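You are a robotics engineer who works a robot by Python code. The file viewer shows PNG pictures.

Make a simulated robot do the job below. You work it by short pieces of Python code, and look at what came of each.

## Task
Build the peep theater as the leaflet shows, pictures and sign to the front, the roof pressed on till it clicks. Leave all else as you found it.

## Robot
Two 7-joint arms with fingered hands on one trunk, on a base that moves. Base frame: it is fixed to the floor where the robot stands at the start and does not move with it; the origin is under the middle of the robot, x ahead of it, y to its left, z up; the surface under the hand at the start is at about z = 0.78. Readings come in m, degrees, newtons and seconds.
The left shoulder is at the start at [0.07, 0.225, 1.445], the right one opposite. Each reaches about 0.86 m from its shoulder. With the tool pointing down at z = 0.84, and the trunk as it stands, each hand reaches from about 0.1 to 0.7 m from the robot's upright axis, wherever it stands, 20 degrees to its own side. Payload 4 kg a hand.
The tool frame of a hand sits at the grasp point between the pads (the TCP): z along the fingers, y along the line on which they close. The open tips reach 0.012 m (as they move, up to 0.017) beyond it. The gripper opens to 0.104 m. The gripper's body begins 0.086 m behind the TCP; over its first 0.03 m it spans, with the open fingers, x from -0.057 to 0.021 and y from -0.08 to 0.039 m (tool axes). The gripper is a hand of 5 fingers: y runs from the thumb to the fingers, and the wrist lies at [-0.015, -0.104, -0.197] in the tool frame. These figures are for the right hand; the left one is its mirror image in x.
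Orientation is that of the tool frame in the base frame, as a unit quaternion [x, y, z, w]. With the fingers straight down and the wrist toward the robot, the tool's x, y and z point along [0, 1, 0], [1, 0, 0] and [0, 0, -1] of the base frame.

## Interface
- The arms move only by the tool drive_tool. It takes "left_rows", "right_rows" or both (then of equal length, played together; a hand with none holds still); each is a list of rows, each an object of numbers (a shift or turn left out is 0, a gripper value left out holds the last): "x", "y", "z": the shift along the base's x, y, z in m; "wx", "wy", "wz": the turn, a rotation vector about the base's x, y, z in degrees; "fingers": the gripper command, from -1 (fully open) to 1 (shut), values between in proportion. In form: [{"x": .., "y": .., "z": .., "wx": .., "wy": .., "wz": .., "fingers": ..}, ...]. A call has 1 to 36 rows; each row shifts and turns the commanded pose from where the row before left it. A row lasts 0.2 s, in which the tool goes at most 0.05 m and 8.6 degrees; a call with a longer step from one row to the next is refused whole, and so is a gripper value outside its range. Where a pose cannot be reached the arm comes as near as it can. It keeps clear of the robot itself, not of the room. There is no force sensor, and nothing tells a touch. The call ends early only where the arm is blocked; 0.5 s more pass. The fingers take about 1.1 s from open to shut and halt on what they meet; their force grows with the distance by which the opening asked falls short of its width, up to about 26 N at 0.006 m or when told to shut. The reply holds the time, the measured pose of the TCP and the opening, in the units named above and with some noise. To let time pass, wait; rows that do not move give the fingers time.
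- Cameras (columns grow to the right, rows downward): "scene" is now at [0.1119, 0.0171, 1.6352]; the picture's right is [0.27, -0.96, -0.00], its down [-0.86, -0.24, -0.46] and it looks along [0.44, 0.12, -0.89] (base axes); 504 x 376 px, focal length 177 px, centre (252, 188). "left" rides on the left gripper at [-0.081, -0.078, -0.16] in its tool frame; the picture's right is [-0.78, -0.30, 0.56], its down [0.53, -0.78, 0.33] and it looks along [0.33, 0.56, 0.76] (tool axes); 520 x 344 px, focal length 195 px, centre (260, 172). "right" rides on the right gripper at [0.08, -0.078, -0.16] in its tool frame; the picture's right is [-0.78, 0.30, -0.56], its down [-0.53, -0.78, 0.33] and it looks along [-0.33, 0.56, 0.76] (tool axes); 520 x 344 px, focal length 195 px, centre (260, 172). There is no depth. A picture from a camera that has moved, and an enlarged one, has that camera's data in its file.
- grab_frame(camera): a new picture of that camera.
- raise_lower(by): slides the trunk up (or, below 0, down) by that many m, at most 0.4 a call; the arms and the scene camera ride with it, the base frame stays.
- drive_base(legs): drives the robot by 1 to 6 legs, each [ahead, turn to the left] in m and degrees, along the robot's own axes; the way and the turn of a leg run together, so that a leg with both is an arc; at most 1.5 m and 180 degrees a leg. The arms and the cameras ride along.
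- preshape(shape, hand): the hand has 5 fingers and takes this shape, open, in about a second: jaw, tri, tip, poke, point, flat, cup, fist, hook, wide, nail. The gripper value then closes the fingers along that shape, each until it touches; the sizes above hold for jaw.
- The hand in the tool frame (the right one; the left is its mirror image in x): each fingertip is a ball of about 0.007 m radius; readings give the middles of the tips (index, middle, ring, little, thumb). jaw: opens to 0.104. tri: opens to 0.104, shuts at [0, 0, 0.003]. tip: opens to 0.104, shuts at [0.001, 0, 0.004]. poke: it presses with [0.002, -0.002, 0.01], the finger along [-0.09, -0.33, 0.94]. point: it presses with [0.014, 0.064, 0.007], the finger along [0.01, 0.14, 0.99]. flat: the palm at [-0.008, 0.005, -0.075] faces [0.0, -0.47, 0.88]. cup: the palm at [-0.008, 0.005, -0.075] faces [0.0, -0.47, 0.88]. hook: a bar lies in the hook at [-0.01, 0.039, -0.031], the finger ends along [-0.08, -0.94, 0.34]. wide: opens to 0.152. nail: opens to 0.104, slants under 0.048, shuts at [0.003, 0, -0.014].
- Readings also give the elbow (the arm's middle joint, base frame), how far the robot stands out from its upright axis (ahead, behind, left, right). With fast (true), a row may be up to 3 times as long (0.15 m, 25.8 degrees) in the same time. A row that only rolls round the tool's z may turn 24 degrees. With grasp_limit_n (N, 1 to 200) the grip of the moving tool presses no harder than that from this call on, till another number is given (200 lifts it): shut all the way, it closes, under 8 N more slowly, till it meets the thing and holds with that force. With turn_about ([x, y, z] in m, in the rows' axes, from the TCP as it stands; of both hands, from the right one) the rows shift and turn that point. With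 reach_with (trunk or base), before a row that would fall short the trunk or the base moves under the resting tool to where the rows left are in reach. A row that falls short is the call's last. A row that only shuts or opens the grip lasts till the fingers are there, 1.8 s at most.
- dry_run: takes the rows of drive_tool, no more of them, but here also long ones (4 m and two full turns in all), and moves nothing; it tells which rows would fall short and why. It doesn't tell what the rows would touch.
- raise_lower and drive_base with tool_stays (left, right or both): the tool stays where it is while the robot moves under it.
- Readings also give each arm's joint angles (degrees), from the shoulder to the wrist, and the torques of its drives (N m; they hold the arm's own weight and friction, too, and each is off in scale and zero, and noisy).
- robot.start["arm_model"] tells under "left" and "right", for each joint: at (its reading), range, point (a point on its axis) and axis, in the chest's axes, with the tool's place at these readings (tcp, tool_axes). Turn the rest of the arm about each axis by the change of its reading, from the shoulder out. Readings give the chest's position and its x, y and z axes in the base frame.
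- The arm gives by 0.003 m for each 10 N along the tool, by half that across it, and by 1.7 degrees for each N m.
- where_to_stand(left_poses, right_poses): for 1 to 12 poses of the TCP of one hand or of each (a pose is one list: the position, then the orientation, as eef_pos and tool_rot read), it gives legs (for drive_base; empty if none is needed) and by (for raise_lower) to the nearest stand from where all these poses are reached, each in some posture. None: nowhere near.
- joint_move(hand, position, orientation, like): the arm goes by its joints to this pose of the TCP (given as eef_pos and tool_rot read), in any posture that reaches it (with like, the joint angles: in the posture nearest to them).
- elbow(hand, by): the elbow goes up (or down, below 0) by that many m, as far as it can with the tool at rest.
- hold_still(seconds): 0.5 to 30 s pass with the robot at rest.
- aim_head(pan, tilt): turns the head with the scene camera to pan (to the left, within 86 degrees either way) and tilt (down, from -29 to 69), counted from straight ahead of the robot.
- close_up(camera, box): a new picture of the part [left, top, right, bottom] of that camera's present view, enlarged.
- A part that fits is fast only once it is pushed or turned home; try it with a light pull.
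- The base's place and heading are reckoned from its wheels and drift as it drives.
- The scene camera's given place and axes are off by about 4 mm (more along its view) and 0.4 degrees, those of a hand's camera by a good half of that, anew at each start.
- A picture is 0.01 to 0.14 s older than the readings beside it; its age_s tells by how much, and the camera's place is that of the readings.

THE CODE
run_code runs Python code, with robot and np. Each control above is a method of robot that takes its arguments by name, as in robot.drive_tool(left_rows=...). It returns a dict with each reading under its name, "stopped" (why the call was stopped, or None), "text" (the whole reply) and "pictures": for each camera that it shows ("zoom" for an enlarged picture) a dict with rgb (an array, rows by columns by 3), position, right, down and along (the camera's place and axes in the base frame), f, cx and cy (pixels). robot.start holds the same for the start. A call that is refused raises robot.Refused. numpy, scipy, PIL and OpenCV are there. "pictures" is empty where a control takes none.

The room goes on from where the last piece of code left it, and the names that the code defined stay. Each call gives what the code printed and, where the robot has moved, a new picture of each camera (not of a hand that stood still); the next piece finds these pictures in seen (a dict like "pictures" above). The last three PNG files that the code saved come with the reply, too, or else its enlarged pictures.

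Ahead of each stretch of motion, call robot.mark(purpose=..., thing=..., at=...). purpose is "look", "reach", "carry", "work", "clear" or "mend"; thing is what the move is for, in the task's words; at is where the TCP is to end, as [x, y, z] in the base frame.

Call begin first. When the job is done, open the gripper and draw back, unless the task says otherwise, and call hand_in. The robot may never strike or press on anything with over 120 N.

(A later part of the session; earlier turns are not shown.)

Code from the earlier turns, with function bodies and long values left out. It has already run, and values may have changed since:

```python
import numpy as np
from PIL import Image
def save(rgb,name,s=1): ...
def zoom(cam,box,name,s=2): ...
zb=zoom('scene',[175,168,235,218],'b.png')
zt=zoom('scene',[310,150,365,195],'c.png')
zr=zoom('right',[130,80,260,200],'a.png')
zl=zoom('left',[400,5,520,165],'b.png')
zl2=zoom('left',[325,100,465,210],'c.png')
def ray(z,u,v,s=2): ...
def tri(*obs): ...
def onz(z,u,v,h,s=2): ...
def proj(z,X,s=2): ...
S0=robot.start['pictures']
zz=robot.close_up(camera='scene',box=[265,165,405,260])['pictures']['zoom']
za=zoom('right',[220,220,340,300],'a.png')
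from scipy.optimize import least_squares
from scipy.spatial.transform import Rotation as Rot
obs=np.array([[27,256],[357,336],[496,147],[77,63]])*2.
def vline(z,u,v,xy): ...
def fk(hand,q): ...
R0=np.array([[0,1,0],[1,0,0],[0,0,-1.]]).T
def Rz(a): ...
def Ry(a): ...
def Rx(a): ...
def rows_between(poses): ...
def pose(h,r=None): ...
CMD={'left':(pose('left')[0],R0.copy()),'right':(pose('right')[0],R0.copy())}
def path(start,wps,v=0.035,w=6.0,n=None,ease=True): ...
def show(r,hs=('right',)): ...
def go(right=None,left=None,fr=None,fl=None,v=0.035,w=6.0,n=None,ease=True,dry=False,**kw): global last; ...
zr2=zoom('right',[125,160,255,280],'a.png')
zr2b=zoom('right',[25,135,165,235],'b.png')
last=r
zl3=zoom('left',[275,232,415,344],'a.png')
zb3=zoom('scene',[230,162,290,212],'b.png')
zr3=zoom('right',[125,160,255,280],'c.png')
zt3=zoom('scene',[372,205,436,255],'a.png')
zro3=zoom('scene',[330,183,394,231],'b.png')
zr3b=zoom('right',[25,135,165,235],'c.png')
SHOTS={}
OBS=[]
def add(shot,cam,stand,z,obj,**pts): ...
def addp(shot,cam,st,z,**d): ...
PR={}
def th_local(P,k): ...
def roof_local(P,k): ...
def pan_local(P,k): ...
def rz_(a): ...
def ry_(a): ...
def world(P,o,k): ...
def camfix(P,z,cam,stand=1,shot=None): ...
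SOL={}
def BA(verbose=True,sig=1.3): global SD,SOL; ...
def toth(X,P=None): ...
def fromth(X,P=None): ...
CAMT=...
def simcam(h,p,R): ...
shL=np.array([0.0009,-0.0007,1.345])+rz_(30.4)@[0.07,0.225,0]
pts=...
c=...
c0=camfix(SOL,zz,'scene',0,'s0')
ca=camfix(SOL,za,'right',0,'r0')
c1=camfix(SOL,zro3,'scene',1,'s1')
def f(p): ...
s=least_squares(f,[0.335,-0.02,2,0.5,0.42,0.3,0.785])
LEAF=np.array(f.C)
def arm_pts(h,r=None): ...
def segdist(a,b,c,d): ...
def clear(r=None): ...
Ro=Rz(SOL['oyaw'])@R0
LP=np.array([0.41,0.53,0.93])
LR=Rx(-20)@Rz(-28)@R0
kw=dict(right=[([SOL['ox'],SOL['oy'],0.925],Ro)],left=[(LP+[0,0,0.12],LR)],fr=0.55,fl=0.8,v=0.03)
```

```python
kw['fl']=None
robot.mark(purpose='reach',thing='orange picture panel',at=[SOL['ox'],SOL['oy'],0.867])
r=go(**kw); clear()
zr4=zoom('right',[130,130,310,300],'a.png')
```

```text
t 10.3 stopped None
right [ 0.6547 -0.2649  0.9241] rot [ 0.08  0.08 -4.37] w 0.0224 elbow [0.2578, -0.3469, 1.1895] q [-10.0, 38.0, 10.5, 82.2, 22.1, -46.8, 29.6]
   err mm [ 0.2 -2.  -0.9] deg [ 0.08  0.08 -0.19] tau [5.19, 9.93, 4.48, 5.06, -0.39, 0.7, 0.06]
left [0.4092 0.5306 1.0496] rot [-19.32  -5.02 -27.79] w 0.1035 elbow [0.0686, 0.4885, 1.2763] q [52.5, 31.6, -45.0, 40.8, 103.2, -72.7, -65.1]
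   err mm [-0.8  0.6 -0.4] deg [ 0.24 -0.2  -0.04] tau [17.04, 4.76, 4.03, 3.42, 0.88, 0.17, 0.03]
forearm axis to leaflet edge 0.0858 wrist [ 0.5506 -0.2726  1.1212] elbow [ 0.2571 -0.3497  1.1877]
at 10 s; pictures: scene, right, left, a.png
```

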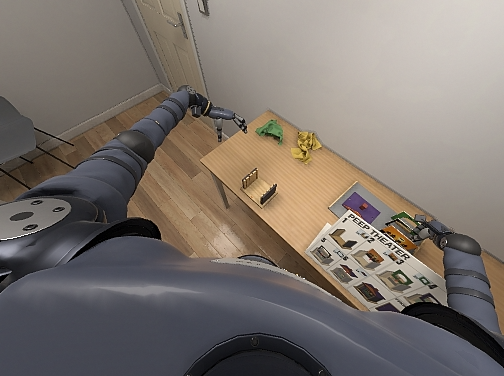

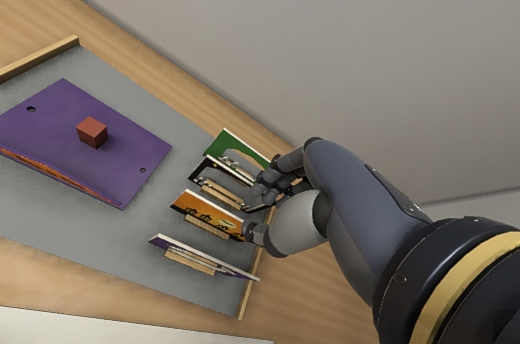

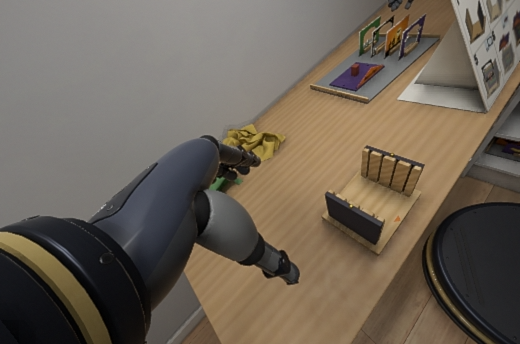

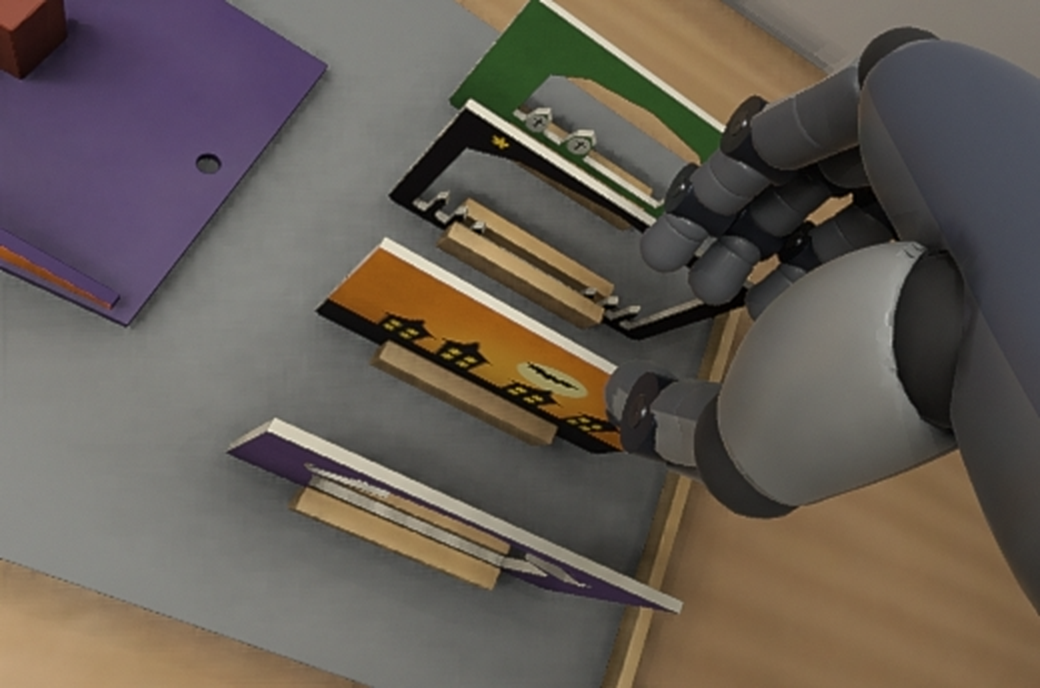

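```python
zl4=zoom('left',[300,140,470,260],'a.png')
zl4b=zoom('left',[335,0,445,90],'b.png')
zr4b=zoom('right',[0,70,190,220],'c.png')
```

```text
at 10 s; pictures: a.png, b.png, c.png
```

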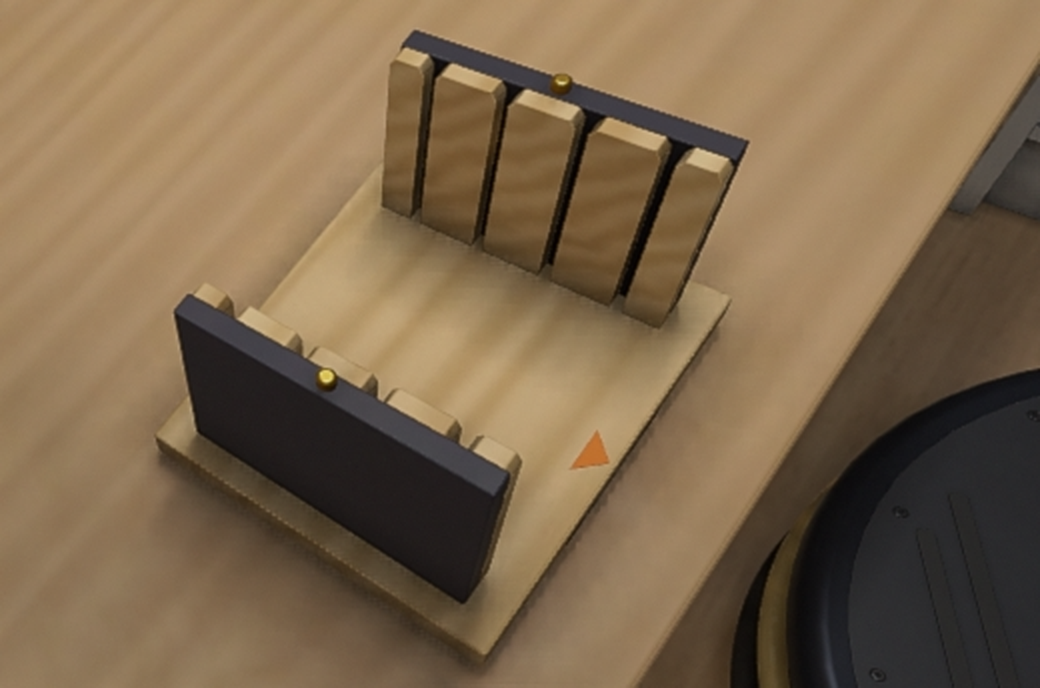

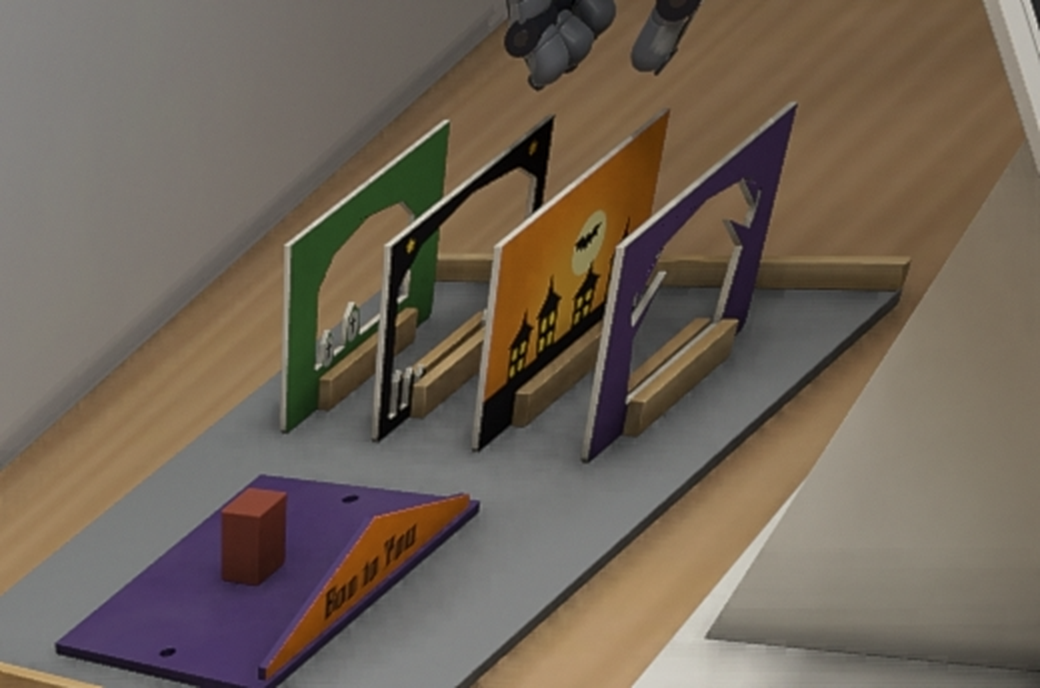

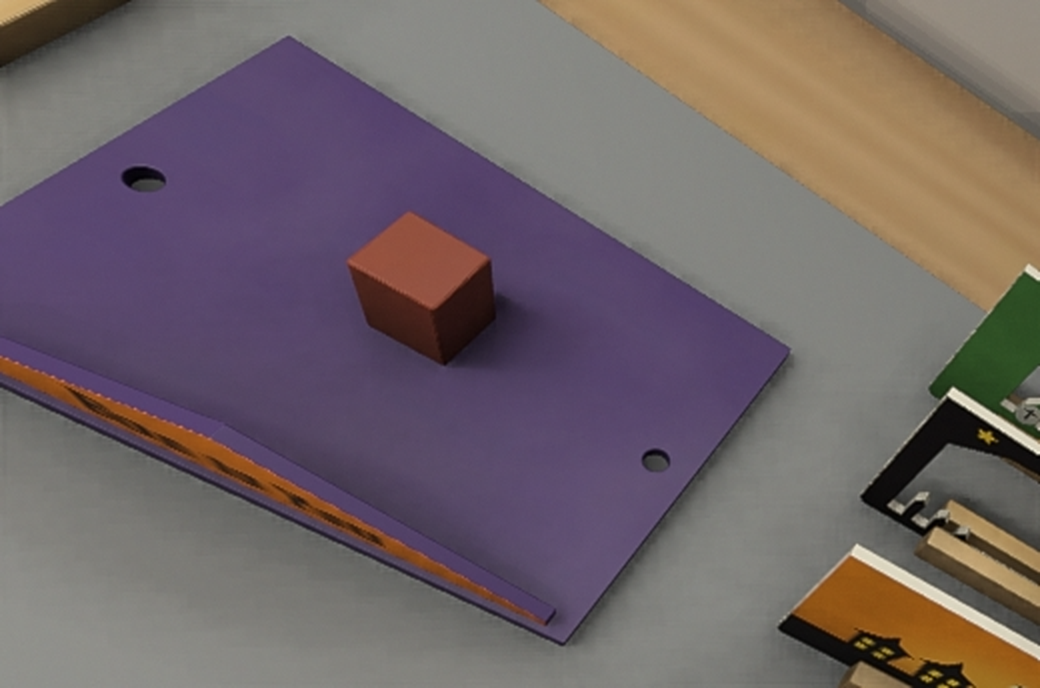

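```python
add('l2','left',1,zl4,'th',RtBo=(414,30),RtFo=(749,142),LtBo=(175,309),LtBi=(189,295),LtFo=(493,495),LtFi=(509,473),LbFo=(464,603),LbBo=(197,432),bBL=(155,437),bFL=(484,654),bFR=(731,297),pegR=(562,80),pegL=(326,376),triL=(569,471),triR=(598,429),triT=(610,462),RbFr=(658,326),RbBr=(382,206))
addp('l2','left',1,zl4b,g=dict(TL=(288,245),TR=(447,121),BL=(286,432)),k=dict(TL=(388,246),TR=(552,116),BL=(378,441)),o=dict(TL=(498,247),TR=(667,110),BL=(478,451)),p=dict(TL=(620,248),TR=(795,102),BL=(589,462)),roof=dict(BL=(56,645),BR=(262,475),FR=(480,502),hL=(168,651),hR=(350,498),cBL=(221,513),cFL=(258,518),cFR=(287,492),cBR=(251,488)))
add('r2','right',1,zr4b,'roof',BL=(289,35),BR=(791,349),FR=(564,641),hL=(144,178),hR=(655,460),cBL=(409,211),cBR=(491,258),cFR=(435,309),cFL=(346,262))
addp('r2','right',1,zr4,g=dict(BL=(449,101)),k=dict(TL=(469,103),BL=(388,196),BR=(634,340)),o=dict(TL=(384,242),BL=(316,310)),p=dict(TL=(272,423),TR=(681,608),BL=(226,451)))
BA()
def onpanel(z,o,u,v):
    p,d=ray(z,u,v); R=rz_(SOL[o+'yaw']); c=np.array([SOL[o+'x'],SOL[o+'y'],SOL['ztray']]); n=R[:,0]
    t=((c-n*0.0015-p)@n)/(d@n); return R.T@(p+t*d-c)
c=camfix(SOL,zt3,'scene',1,'s1')
print('green',[onpanel(c,'g',*uv) for uv in [(497,187),(560,203),(647,254),(725,328)]])
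print('black',[onpanel(c,'k',*uv) for uv in [(392,247),(450,265),(530,310),(600,368),(665,430),(705,480)]])
c=camfix(SOL,zr,'right',0,'r0')
print('purple',[onpanel(c,'p',*uv) for uv in [(310,398),(360,412),(430,452),(490,505)]])
```

```text
rms px 1.0961084210614953
  out s0 th RbFo [-1.2  4.1]
  out s0 th bFR [-6.5 -2.4]
  out s1 th bBR [ 2.3 -4.2]
  out r0 o BR [-5.5  0.1]
  out s1 g BR [6.  1.5]
scene_t0=-0.0003(0.0015); scene_r0=-0.1336(0.0942); scene_t1=0.0045(0.0018); scene_r1=-0.1922(0.0946); scene_t2=-0.0008(0.0019); scene_r2=0.1785(0.1066); left_t0=-0.0014(0.0013); left_r0=0.0206(0.0833); left_t1=0.0004(0.0012); left_r1=-0.1586(0.0887); left_t2=0.0010(0.0013); left_r2=0.0930(0.0976); right_t0=0.0003(0.0014); right_r0=-0.1461(0.1046); right_t1=-0.0019(0.0015); right_r1=-0.1394(0.0930); right_t2=0.0016(0.0014); right_r2=-0.0403(0.0966); dx=0.0008(0.0006); dy=-0.0004(0.0009); dyaw=0.5480(0.0646); PW=0.1197(0.0002); PH=0.0868(0.0003); PT=0.0030(0.0003); ztray=0.7874(0.0018); gx=0.7564(0.0015); gy=-0.2706(0.0014); gyaw=-4.2398(0.1669); glean=0.0027(0.2304); kx=0.7064(0.0015); ky=-0.2669(0.0014); kyaw=-4.2532(0.1545); klean=-0.0349(0.2086); ox=0.6564(0.0014); oy=-0.2632(0.0014); oyaw=-4.2409(0.1476); olean=-0.0536(0.1938); px=0.6064(0.0014); py=-0.2594(0.0014); pyaw=-4.3720(0.1467); plean=-0.0482(0.2027); rx=0.6945(0.0013); ry=-0.0846(0.0012); ryaw=-4.2075(0.1155); rz=0.7913(0.0018); rw=0.0759(0.0002); rd=0.0557(0.0001); rh=0.0654(0.0002); rhx=-0.0001(0.0001); rc=0.0097(0.0001); rch=0.0335(0.0003); rcx=0.0041(0.0002); tx=0.3975(0.0010); ty=0.3448(0.0008); tyaw=1.1988(0.1066); tz=0.7926(0.0017); bx=0.0618(0.0002); by=0.0799(0.0002); wx=0.0499(0.0001); wi=0.0618(0.0002); wo=0.0697(0.0002); wh=0.0902(0.0003); ri=0.0558(0.0002); ph=0.0047(0.0004); pgx=-0.0001(0.0002); t1=-0.0522(0.0002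); t2=-0.0601(0.0002); t3=0.0090(0.0002)
green [array([-0.0015,  0.0368,  0.0556]), array([-0.0015,  0.0257,  0.0668]), array([-0.0015,  0.0031,  0.0723]), array([-0.0015, -0.0243,  0.0681])]
black [array([-0.0015,  0.0503,  0.0655]), array([-0.0015,  0.0395,  0.0753]), array([-0.0015,  0.0198,  0.0816]), array([-0.0015, -0.002 ,  0.081 ]), array([-0.0015, -0.024 ,  0.0778]), array([-0.0015, -0.0407,  0.072 ])]
purple [array([-0.0015,  0.0418,  0.0624]), array([-0.0015,  0.0264,  0.0751]), array([-0.0015,  0.0024,  0.0807]), array([-0.0015, -0.0221,  0.0746])]
at 10 s; pictures: none, as the robot has not moved
```

```python
r=robot.elbow(hand='right',by=0.09); last=r; show(r); clear()
ZT=SOL['ztray']+SOL['PH']
Ro=Rz(SOL['oyaw'])@R0
CMD['right']=pose('right')
r=go(right=[([SOL['ox'],SOL['oy'],ZT-0.009+0.0035],Ro)],v=0.018); clear()
zl5=zoom('left',[360,0,430,60],'a.png')
zr5=zoom('right',[150,130,310,290],'b.png')
```

```text
t 11.7 stopped None
right [ 0.6548 -0.2644  0.9241] rot [ 0.08  0.08 -4.37] w 0.0224 elbow [0.3146, -0.4015, 1.2775] q [-7.3, 60.2, -19.2, 82.1, 23.7, -37.3, 62.5]
   err mm [ 0.3 -1.5 -0.9] deg [ 0.08  0.08 -0.19] tau [5.84, 13.15, 5.8, 2.43, -0.38, 0.41, 0.01]
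forearm axis to leaflet edge 0.097 wrist [ 0.5505 -0.2722  1.1211] elbow [ 0.3152 -0.4049  1.2745]
t 13.0 stopped None
right [ 0.6563 -0.2617  0.8694] rot [ 0.08  0.08 -4.37] w 0.0224 elbow [0.3164, -0.3756, 1.2411] q [-1.7, 52.9, -23.7, 70.7, 19.8, -31.4, 60.5]
   err mm [-0.1  1.5  0.7] deg [ 0.08  0.08 -0.13] tau [6.38, 11.7, 5.06, 2.36, -0.5, 0.48, 0.06]
forearm axis to leaflet edge 0.0537 wrist [ 0.5513 -0.2696  1.0662] elbow [ 0.3158 -0.3757  1.2388]
at 13 s; pictures: scene, right, a.png, b.png
```

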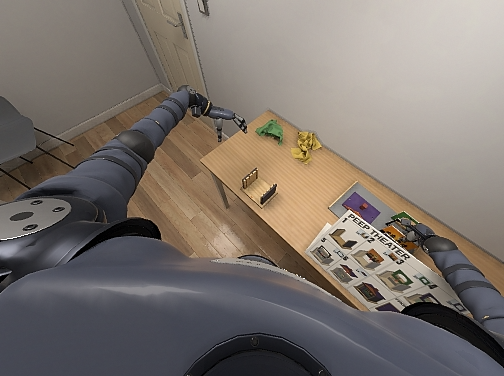

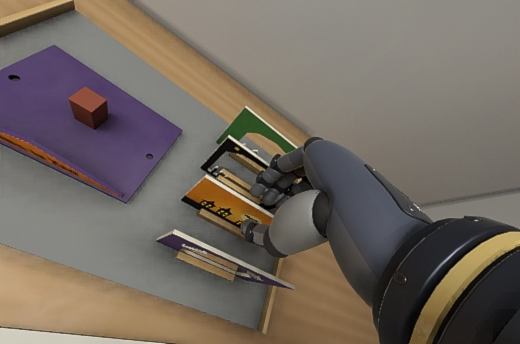

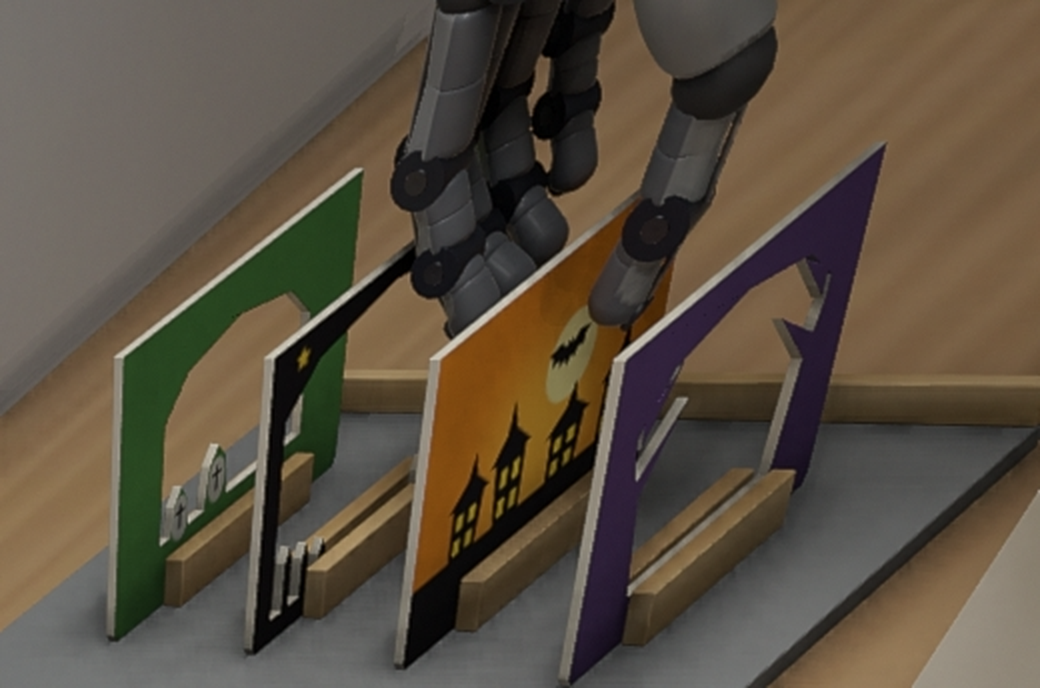

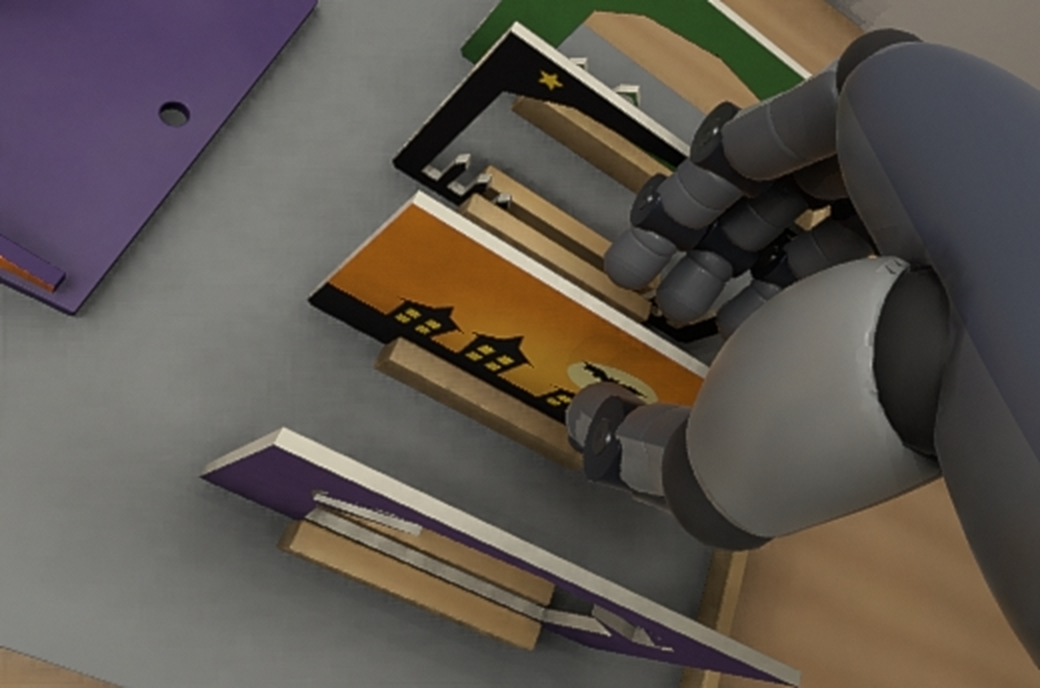

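```python
addp('r3','right',1,zr5,g=dict(BL=(461,50)),k=dict(TL=(516,27),BL=(392,163)),o=dict(TL=(417,197),BL=(307,300)),p=dict(TL=(281,435),TR=(798,680),BL=(200,476)),roof=dict(hR=(174,114),FR=(77,312)))
addp('l2','left',1,zl5,g=dict(TL=(120,358),TR=(360,169),BL=(116,639)),k=dict(TL=(270,359),BL=(254,654)),o=dict(TL=(435,360),BL=(405,667)),p=dict(TL=(620,361),TR=(884,143)))
BA(False)
cl=camfix(SOL,zl5,'left',1,'l2'); cr=camfix(SOL,zr5,'right',1,'r3')
p,R=pose('right')
def topan(o,X): return rz_(SOL[o+'yaw']).T@(np.array(X)-[SOL[o+'x'],SOL[o+'y'],SOL['ztray']+SOL['PH']])
for t in last['right_fingertips']:
    X=p+R@t; print(topan('o',X),proj(cl,X).round(),proj(cr,X).round())
print('thumb',topan('o',tri((cl,612,299),(cr,598,414))[0]),'index',topan('o',tri((cl,470,316),(cr,633,262))[0]))
```

```text
rms px 1.3265877419970165
  out s0 th RbFo [-1.3  4. ]
  out s0 th bFR [-6.5 -2.4]
  out s1 th bBR [ 2.3 -4.3]
  out r0 o BR [-5.7  0.1]
  out s1 g BR [6.  1.3]
  out l2 k TR [-0.1 -4. ]
  out l2 o TR [-0.1 -4.3]
  out l2 p TL [ 0.8 -4.3]
  out l2 p BL [-1.4 -4.3]
  out l2 g TL [0.7 4.7]
  out l2 g TR [0.3 5.4]
  out l2 k TL [1.  4.3]
  out l2 o TL [1.7 3.9]
[ 0.0186  0.0073 -0.0084] [481. 305.] [631. 263.]
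[ 0.0177 -0.0095 -0.0085] [519. 277.] [683. 301.]
[ 0.0192 -0.0246 -0.0052] [547. 239.] [738. 322.]
[ 0.0203 -0.0403  0.0073] [583. 164.] [819. 338.]
[-0.0197  0.0022 -0.0081] [627. 293.] [595. 422.]
thumb [-0.0165  0.0015 -0.01  ] index [ 0.0222  0.0051 -0.0126]
at 13 s; pictures: none, as the robot has not moved
```

```python
OBS[:]=[(('l3',)+o[1:] if (o[0]=='l2' and abs(o[1]['f']-zl5['f'])<1e-6 and abs(o[1]['cx']-zl5['cx'])<1e-6) else o) for o in OBS]; SHOTS['l3']=('left',1)
print(zl4b['position'],zl4b['along'],zl5['position'],zl5['along'])
FIX={}
_world=world
def world(P,o,k):
    if o=='tip':
        p,R,t,f=FIX[k]; return p+R@(t+[P[f'f{f}_{i}'] for i in range(3)])
    return _world(P,o,k)
for f_ in (0,1,4):
    for i in range(3): PR[f'f{f_}_{i}']=(0,0.0012)
p,R=pose('right')
for f_ in (0,1,4): FIX[f'a{f_}']=(p,R,np.array(last['right_fingertips'][f_]),f_)
add('r3','right',1,zr5,'tip',a0=(633,262),a1=(686,294),a4=(598,414))
add('l3','left',1,zl5,'tip',a4=(613,299),a0=(471,312))
BA()
for t in last['right_fingertips']: print(topan('o',p+R@t))
```

```text
[0.3024 0.5526 1.2112] [ 0.648  -0.2266 -0.7271] [0.3016 0.5518 1.212 ] [ 0.6486 -0.224  -0.7275]
rms px 1.0892340287211326
  out s0 th RbFo [-1.2  4.1]
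  out s0 th bFR [-6.5 -2.4]
  out s1 th bBR [ 2.4 -4.2]
  out r0 o BR [-5.7  0.2]
  out s1 g BR [6.1 1.8]
scene_t0=-0.0017(0.0013); scene_r0=-0.1363(0.0933); scene_t1=0.0032(0.0015); scene_r1=-0.1434(0.0902); scene_t2=-0.0015(0.0013); scene_r2=0.2840(0.0923); left_t0=-0.0029(0.0010); left_r0=0.0446(0.0696); left_t1=-0.0000(0.0008); left_r1=-0.0781(0.0726); left_t2=-0.0000(0.0008); left_r2=0.2061(0.0777); right_t0=0.0003(0.0008); right_r0=-0.2410(0.0885); right_t1=-0.0021(0.0008); right_r1=-0.1139(0.0822); right_t2=-0.0009(0.0009); right_r2=0.0563(0.0819); dx=0.0003(0.0006); dy=0.0002(0.0009); dyaw=0.5496(0.0628); PW=0.1195(0.0002); PH=0.0868(0.0002); PT=0.0030(0.0003); ztray=0.7898(0.0009); gx=0.7543(0.0008); gy=-0.2696(0.0007); gyaw=-4.3862(0.1431); glean=-0.0259(0.2052); kx=0.7042(0.0007); ky=-0.2657(0.0007); kyaw=-4.3991(0.1362); klean=0.0430(0.1839); ox=0.6544(0.0007); oy=-0.2619(0.0007); oyaw=-4.3994(0.1293); olean=0.0192(0.1724); px=0.6044(0.0007); py=-0.2580(0.0007); pyaw=-4.5379(0.1153); plean=-0.0275(0.1782); rx=0.6929(0.0007); ry=-0.0837(0.0006); ryaw=-4.3303(0.0957); rz=0.7937(0.0009); rw=0.0758(0.0001); rd=0.0556(0.0001); rh=0.0653(0.0001); rhx=-0.0001(0.0001); rc=0.0097(0.0001); rch=0.0336(0.0003); rcx=0.0041(0.0002); tx=0.3973(0.0007); ty=0.3457(0.0007); tyaw=1.0722(0.0854); tz=0.7949(0.0010); bx=0.0617(0.0002); by=0.0798(0.0002); wx=0.0498(0.0001); wi=0.0618(0.0002); wo=0.0696(0.0001); wh=0.0901(0.0003); ri=0.0557(0.0002); ph=0.0046(0.0004); pgx=-0.0001(0.0002); t1=-0.0522(0.0002); t2=-0.0600(0.0002); t3=0.0090(0.0002); f0_0=-0.0006(0.0007); f0_1=0.0006(0.0007); f0_2=0.0012(0.0008); f1_0=-0.0000(0.0008); f1_1=0.0007(0.0009); f1_2=-0.0004(0.0010); f4_0=0.0000(0.0007); f4_1=0.0008(0.0007); f4_2=0.0007(0.0008)
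[ 0.0211  0.006  -0.0109]
[ 0.0203 -0.0108 -0.011 ]
[ 0.0218 -0.0259 -0.0077]
[ 0.023  -0.0416  0.0048]
[-0.0172  0.0008 -0.0106]
at 13 s; pictures: none, as the robot has not moved
```

```python
def rows(h,rs,**kw):
    global last
    r=robot.drive_tool(**{h+'_rows':rs},**kw); last=r
    p,R=CMD[h]
    for x in rs:
        p=p+[x.get(k,0) for k in 'xyz']; R=Rot.from_rotvec([x.get(k,0) for k in ('wx','wy','wz')],degrees=True).as_matrix()@R
    CMD[h]=(p,R); show(r,[h]); print('tips',r[h+'_fingertips'])
    if r['stopped']: print(r['text'])
    return r
r=rows('right',[{'x':-0.002,'z':0.001,'fingers':0.7},{'fingers':1.0}],grasp_limit_n=12)
zl6=zoom('left',[360,0,430,60],'a.png')
zr6=zoom('right',[150,130,310,290],'b.png')
```

```text
t 14.6 stopped None
right [ 0.6551 -0.2634  0.8706] rot [ 0.08  0.08 -4.3 ] w 0.0008 elbow [0.3179, -0.3783, 1.2403] q [-2.1, 53.2, -23.5, 71.2, 19.8, -31.5, 60.7]
   err mm [ 0.7 -0.2  0.9] deg [ 0.08  0.08 -0.06] tau [6.97, 12.1, 4.43, 2.61, -0.23, 0.4, 0.06]
tips [[0.0063, 0.0048, 0.003], [-0.0107, 0.0048, 0.0045], [-0.0272, 0.0049, 0.0017], [-0.0432, 0.003, -0.012], [0.0, -0.0074, 0.0031]]
at 15 s; pictures: scene, right, a.png, b.png
```

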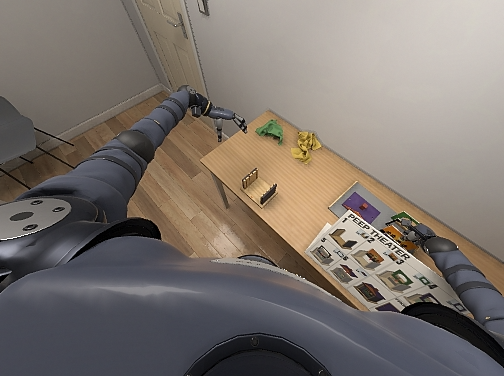

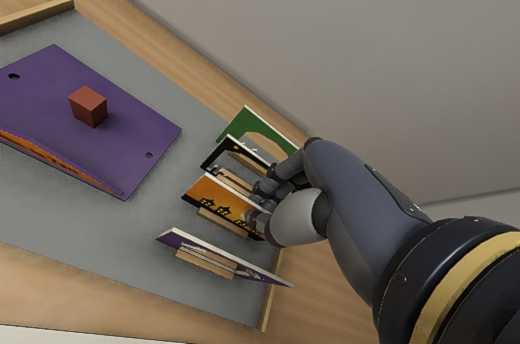

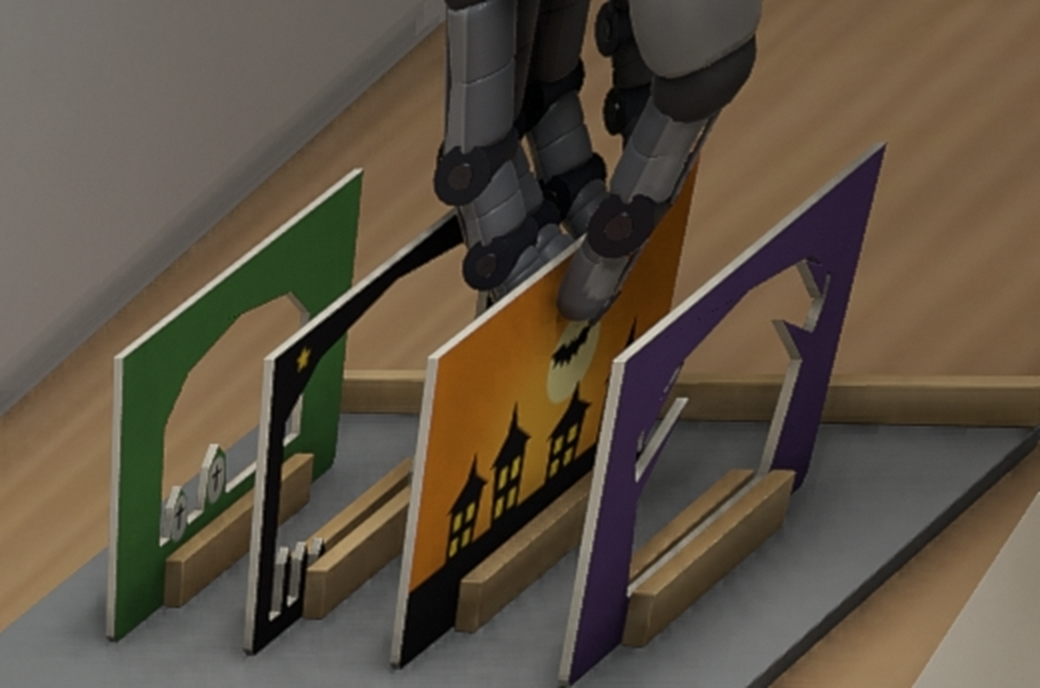

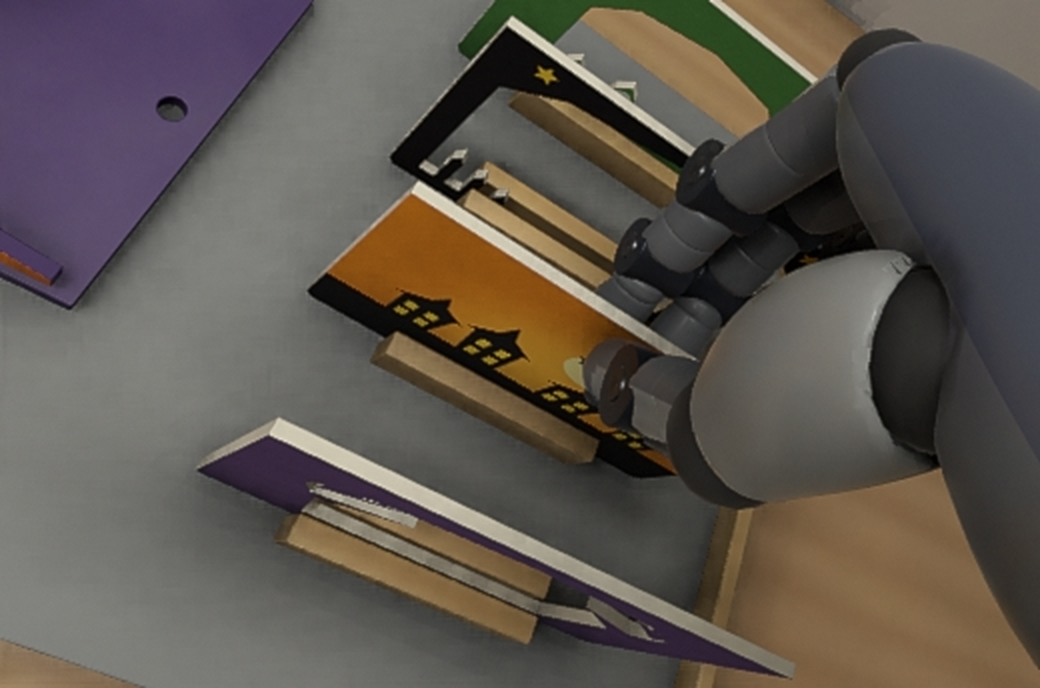

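```python
robot.mark(purpose='carry',thing='orange picture panel',at=[0.433,0.346,0.876])
p,R=CMD['right']
r=go(right=[(p+[0,0,0.012],R)],n=2,dry=True)
rs=[{'z':0.006},{'z':0.012},{'z':0.02},{'z':0.03},{'z':0.03},{'z':0.02}]
r=rows('right',rs); clear()
zr7=zoom('right',[150,130,310,290],'b.png')
```

```text
2 every row is in reach
right fingertips at the last pose, as now bent (base frame): [[0.66, -0.256, 0.879], [0.659, -0.273, 0.878], [0.658, -0.29, 0.881], [0.655, -0.305, 0.894], [0.647, -0.261, 0.879]]
t 16.2 stopped None
right [ 0.655  -0.261   0.9892] rot [ 0.16  0.   -4.37] w 0.0001 elbow [0.3238, -0.4266, 1.3276] q [-13.3, 70.2, -14.4, 93.3, 29.0, -42.4, 67.1]
   err mm [0.6 2.2 1.5] deg [ 0.16 -0.01 -0.13] tau [5.59, 13.28, 6.11, 2.27, -0.45, 0.34, -0.02]
tips [[0.0058, 0.0065, 0.0043], [-0.0114, 0.0038, 0.0034], [-0.027, 0.0025, 0.0], [-0.0432, 0.003, -0.012], [0.0012, -0.0075, 0.0014]]
forearm axis to leaflet edge 0.1528 wrist [ 0.5497 -0.2691  1.1862] elbow [ 0.3238 -0.4294  1.3269]
at 16 s; pictures: scene, right, b.png
```

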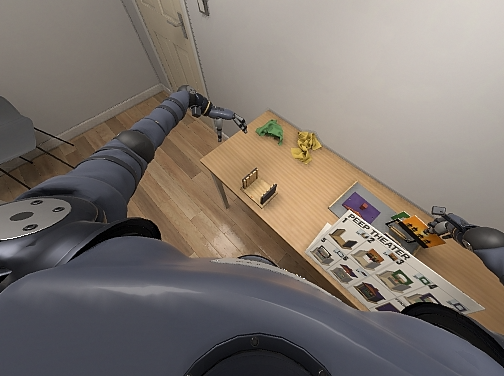

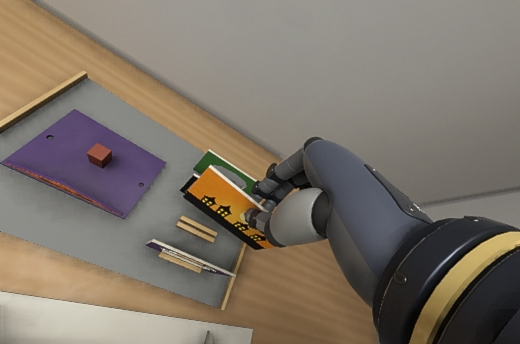

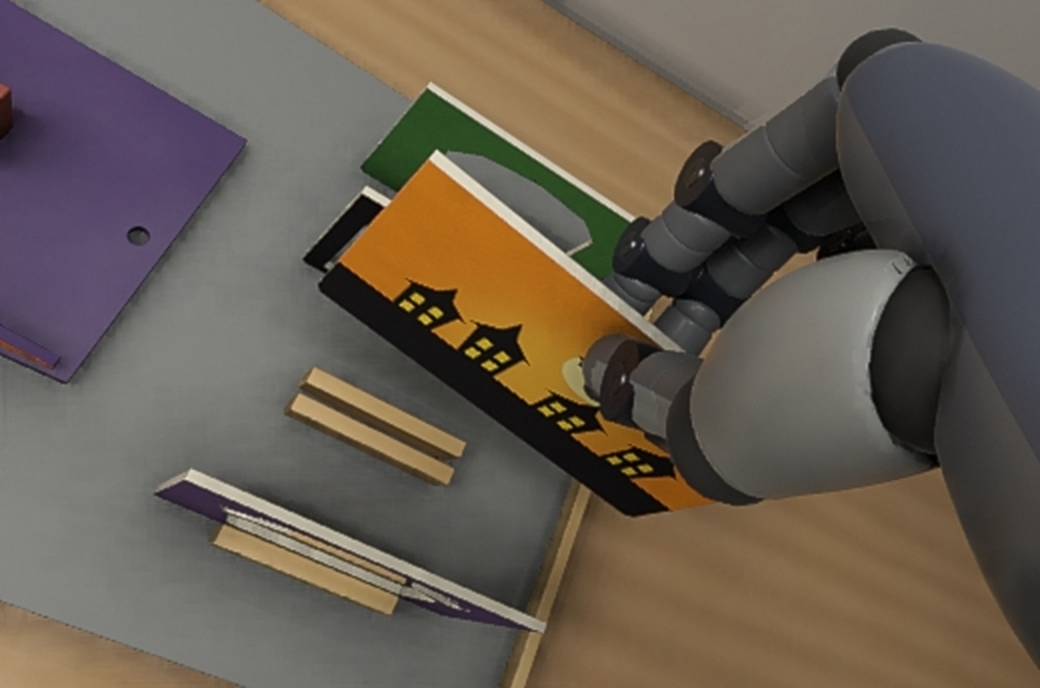

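```python
for z in (zl5,zl6): print(z['position'],z['right'],z['along'])
g=robot.grab_frame(camera='left'); z=g['pictures']['left']; print(z['position'],z['right'],z['along']); print(g['text'][:300])
print(zr7['position'],seen['right']['position'] if 'right' in seen else None, last['right_eef_pos'])
for z,pp,q in [(S0['right'],[0.5076,-0.3512,1.0526],[0.707,0.707,0,0]),(zr2,[0.6498,-0.2697,1.1312],[0.73,0.684,-0.001,0.002]),(zr3,[0.6508,-0.2655,1.1307],[0.727,0.686,0.002,0.0]),(zr7,last['right_eef_pos'],last['right_tool_rot'])]:
    R=Rot.from_quat(q).as_matrix(); print(R.T@(z['position']-pp),R.T@z['right'],R.T@z['along'])
for z,pp,r_ in [(zr4,[0.6547,-0.2649,0.9241],[0.08,0.08,-4.37]),(zr5,[0.6563,-0.2617,0.8694],[0.08,0.08,-4.37]),(zr6,[0.6551,-0.2634,0.8706],[0.08,0.08,-4.3])]:
    R=Rot.from_rotvec(r_,degrees=True).as_matrix()@R0; print(R.T@(z['position']-pp),R.T@z['right'],R.T@z['along'])
zs7=zoom('scene',[395,198,465,255],'a.png')
zr7b=zoom('right',[180,155,290,260],'b.png')
```

```text
[0.3016 0.5518 1.212 ] [-0.6241 -0.7035 -0.34  ] [ 0.6486 -0.224  -0.7275]
[0.3019 0.5516 1.2121] [-0.6243 -0.7034 -0.3398] [ 0.6485 -0.2242 -0.7275]
[0.3017 0.5518 1.212 ] [-0.6243 -0.7035 -0.3397] [ 0.6486 -0.2245 -0.7273]
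taken
[ 0.5823 -0.1751  1.1483] [ 0.5823 -0.1751  1.1483] [0.655, -0.261, 0.9892]
[ 0.0795 -0.0794 -0.1612] [-0.7765  0.2956 -0.5564] [-0.3339  0.5558  0.7614]
[ 0.0803 -0.0788 -0.1604] [-0.7766  0.2959 -0.5562] [-0.3332  0.5562  0.7613]
[ 0.0795 -0.0763 -0.1598] [-0.775   0.2972 -0.5577] [-0.3352  0.5549  0.7615]
[ 0.0806 -0.0791 -0.1589] [-0.7744  0.2977 -0.5583] [-0.3348  0.5559  0.7609]
[ 0.08   -0.0776 -0.1596] [-0.7755  0.2974 -0.5569] [-0.3334  0.5562  0.7612]
[ 0.0802 -0.0791 -0.1589] [-0.7747  0.2975 -0.558 ] [-0.3329  0.5582  0.7599]
[ 0.0807 -0.0787 -0.1594] [-0.7754  0.2987 -0.5564] [-0.3332  0.555   0.7623]
at 16 s; pictures: a.png, b.png
```

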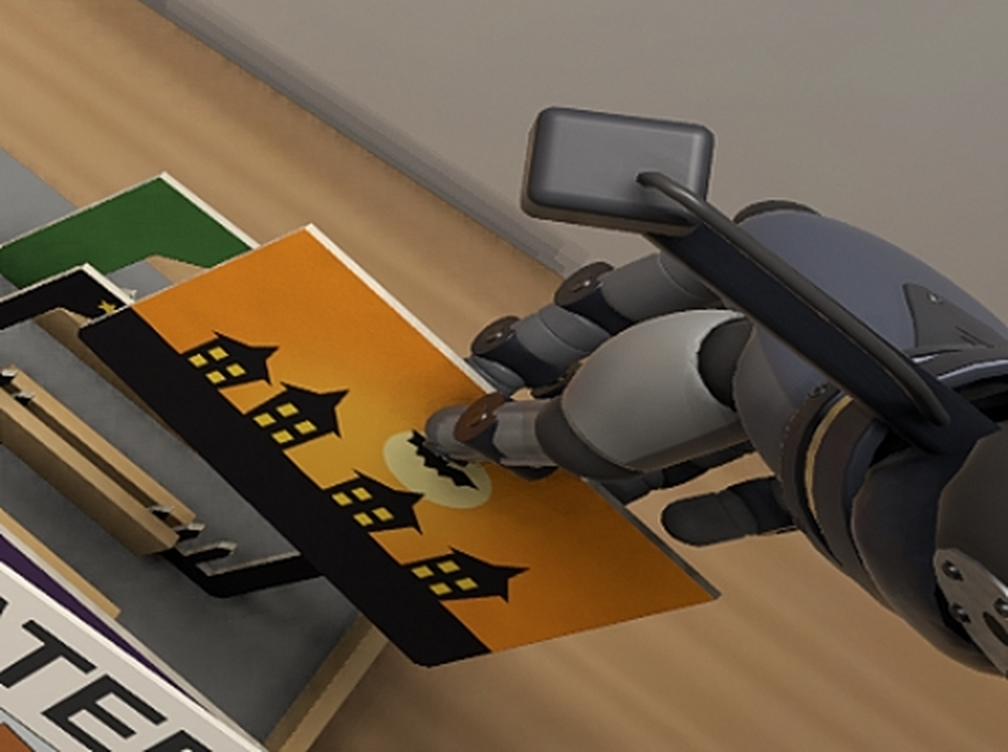

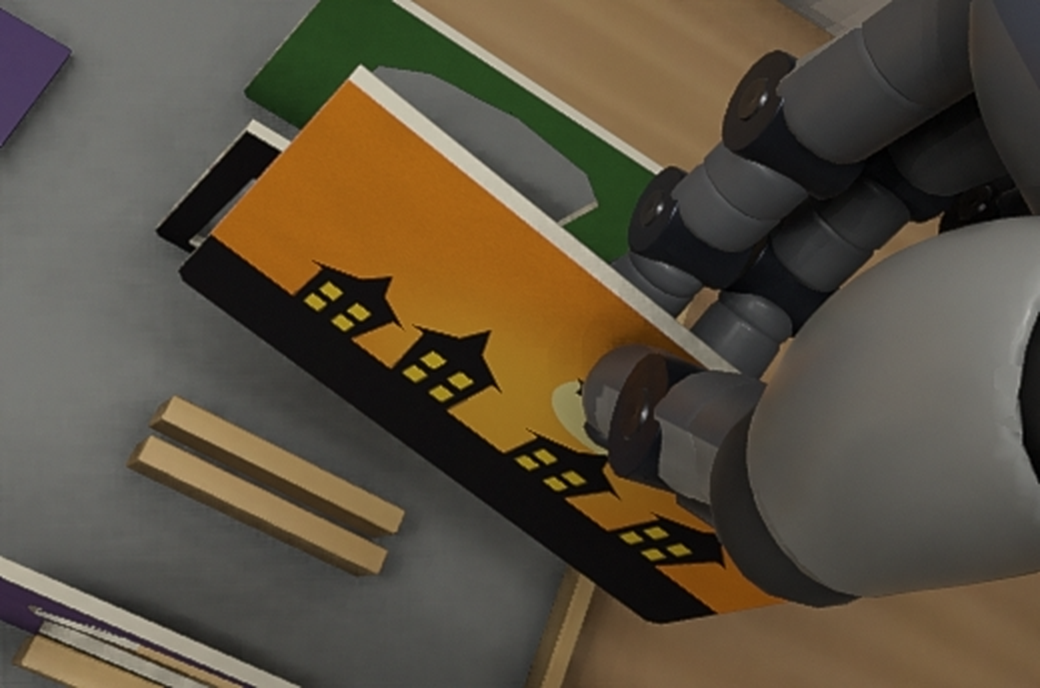

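```python
import cv2
from scipy.ndimage import map_coordinates, gaussian_filter
def orth(M):
    U,_,Vt=np.linalg.svd(M); return U@Vt
_r=np.array([-0.7755,0.297,-0.557]);_a=np.array([-0.3336,0.556,0.7613])
CT={'right':(np.array([0.0801,-0.0784,-0.1597]),orth(np.array([_r,np.cross(_a,_r),_a]).T))}
def toolpose(z,h='right'):
    Rc=orth(np.array([z['right'],z['down'],z['along']]).T); t,A=CT[h]; R=Rc@A.T
    return np.array(z['position'])-R@t,R
def projN(z,X):
    q=np.atleast_2d(X)-z['position']; a=q@z['along']
    return np.stack([z['f']*(q@z['right'])/a+z['cx'],z['f']*(q@z['down'])/a+z['cy']],1)
def find_edges(z,segs,rad,step=4):
    if '_img' not in z: z['_img']=gaussian_filter(np.sqrt(np.asarray(z['rgb'],float)),(0.7,0.7,0))
    im=z['_img']; H,W=im.shape[:2]; out=[]
    for i,(A,B) in enumerate(segs):
        a,b=projN(z,[A,B]); L=np.linalg.norm(b-a)
        if L<4: continue
        n=np.array([-(b-a)[1],(b-a)[0]])/L; tt=(b-a)/L
        for t in np.linspace(0,1,max(2,int(L/step))):
            q=projN(z,A+(B-A)*t)[0]
            if not(rad+3<q[0]<W-rad-3 and rad+3<q[1]<H-rad-3): continue
            s=np.arange(-rad-1,rad+1.01,0.25); prof=0
            for o in (-1.5,0,1.5):
                c=q+s[:,None]*n+o*tt-0.5
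                prof=prof+np.stack([map_coordinates(im[...,k],[c[:,1],c[:,0]],order=1) for k in range(3)],1)/3
            g=np.linalg.norm(prof[4:]-prof[:-4],axis=1); ss=s[2:-2]
            pk=[j for j in range(1,len(g)-1) if g[j]>=g[j-1] and g[j]>g[j+1] and g[j]>0.22]
            if not pk: continue
            j=max(pk,key=lambda j:min(g[j],1.5)*np.exp(-0.5*(ss[j]/(0.7*rad))**2))
            d=g[j-1]-2*g[j]+g[j+1]; off=ss[j]+(0.25*0.5*(g[j-1]-g[j+1])/d if d<0 else 0)
            out.append((i,t,q+off*n,n))
    return out
def edgefit(views,x0,sig,rads=(5,3,2,1.5),extra=None):
    # views: list of (function x->camera dict, function x->segments)
    x0=np.array(x0,float); sig=np.array(sig,float); y=np.zeros(len(x0))
    for rad in rads:
        M=[find_edges(cf(x0+y*sig),sf(x0+y*sig),rad) for cf,sf in views]
        def res(y):
            x=x0+y*sig; o=[]
            for (cf,sf),m in zip(views,M):
                if not m: continue
                S=np.array(sf(x)); idx=[k[0] for k in m]; t=np.array([k[1] for k in m])[:,None]
                X=S[idx,0]+(S[idx,1]-S[idx,0])*t
                o.append(((projN(cf(x),X)-np.array([k[2] for k in m]))*np.array([k[3] for k in m])).sum(1)/0.5)
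            res.n=sum(map(len,o))
            return np.concatenate(o+[y]+([extra(x)] if extra else []))
        s=least_squares(res,y,loss='soft_l1',f_scale=0.7); y=s.x
    e=s.fun[:res.n]*0.5
    print('edge pts',res.n,'median abs px',np.median(abs(e)).round(2),'frac>1px',(abs(e)>1).mean().round(2))
    return x0+y*sig,np.sqrt(np.diag(np.linalg.inv(s.jac.T@s.jac)))*sig
def overlay(z,segs,name,s=2,col=(0,255,255),segs2=()):
    im=np.ascontiguousarray(np.array(Image.fromarray(np.asarray(z['rgb']).astype(np.uint8)).resize((z['rgb'].shape[1]*s,z['rgb'].shape[0]*s),Image.LANCZOS)))
    for sg,c in ((segs,col),(segs2,(255,0,255))):
        for A,B in sg:
            a,b=(projN(z,[A,B])*s-0.5)*16
            cv2.line(im,tuple(int(round(v)) for v in a),tuple(int(round(v)) for v in b),c,1,cv2.LINE_AA,4)
    Image.fromarray(im).save(name)
def prep(z,cam):
    c=camfix(SOL,z,cam); c['_img']=gaussian_filter(np.sqrt(np.asarray(z['rgb'],float)),(0.7,0.7,0)); return c
PW,PH,PT=0.1196,0.087,0.003
def pan_edges(spec,W=None,H=None,T=None):
    # panel frame: origin at the middle of the top edge, x back, y left, z up
    W=W or PW;H=H or PH;T=T or PT; out=[]
    for name,a,b in spec:
        x={'f':-T/2,'b':T/2}[name[1]]
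        if name[0]=='t': A,B=np.array([x,W/2,0]),np.array([x,-W/2,0])
        if name[0]=='b': A,B=np.array([x,W/2,-H]),np.array([x,-W/2,-H])
        if name[0]=='l': A,B=np.array([x,W/2,0]),np.array([x,W/2,-H])
        if name[0]=='r': A,B=np.array([x,-W/2,0]),np.array([x,-W/2,-H])
        out.append((A+(B-A)*a,A+(B-A)*b))
    return out
def inhand(x,tp):
    # x: shift (hand frame aligned with the base when the tool is R0) and rotvec in degrees
    p,R=tp; Hh=R@R0.T
    return p+Hh@x[:3],Hh@Rot.from_rotvec(x[3:6],degrees=True).as_matrix()
def place(segs,pr): return [(pr[0]+pr[1]@A,pr[0]+pr[1]@B) for A,B in segs]
tp=toolpose(zr7b); cr=prep(zr7b,'right'); cs=prep(zs7,'scene')
def pts_fit(tp,obs,x0):
    def res(x):
        c,R=inhand(x,tp); return np.concatenate([(proj(z,c+R@np.array(X))-uv)/2 for z,X,uv in obs]+[[(x[0]+0.0013)/0.001]])
    s=least_squares(res,x0,x_scale=[.001]*3+[1]*3); print(s.fun.round(1)); return s.x
x=pts_fit(tp,[(cr,[-PT/2,PW/2,0],(352,79)),(cr,[-PT/2,PW/2,-PH],(176,274)),(cr,[-PT/2,-PW/2,-PH],(655,626)),(cs,[-PT/2,PW/2,0],(306,228)),(cs,[-PT/2,-PW/2,0],(714,600)),(cs,[-PT/2,-PW/2,-PH],(421,668))],[0,0,0.006,0,0,-8])
print(x)
specR=[('tf',0.03,0.55),('tb',0.03,0.45),('lf',0.05,0.95),('bf',0.03,0.97),('rf',0.62,0.95)]
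specS=[('tf',0.03,0.45),('tf',0.8,0.97),('lf',0.05,0.95),('bf',0.03,0.97),('rf',0.05,0.95)]
def shifted(c,d):
    o=dict(c); o['cx']=c['cx']+d[0]; o['cy']=c['cy']+d[1]; return o
V=[(lambda x:cr,lambda x:place(pan_edges(specR,*x[6:9]),inhand(x,tp))),(lambda x:shifted(cs,x[9:11]),lambda x:place(pan_edges(specS,*x[6:9]),inhand(x,tp)))]
x,sd=edgefit(V,list(x)+[PW,PH,PT,0,0],[.003]*3+[3]*3+[.0003,.0005,.0003,1.5,1.5])
print(x,sd)
overlay(cr,V[0][1](x),'a.png'); overlay(V[1][0](x),V[1][1](x),'b.png')
```

```text
[ 1.   1.2 -0.4 -0.6  1.3  1.1 -0.4 -0.8 -0.8 -1.  -0.3 -1.3  0.5]
[-0.0008  0.0014  0.0093 -0.9113  3.7533 -8.7227]
edge pts 361 median abs px 0.09 frac>1px 0.0
[ 0.0004  0.0013  0.0071 -1.2934  3.7151 -8.7271  0.12    0.0888  0.0032  3.0024  1.1814] [0.0002 0.0001 0.0004 0.0565 0.1037 0.0444 0.0001 0.0002 0.     0.2654 0.1406]
at 16 s; pictures: a.png, b.png
```

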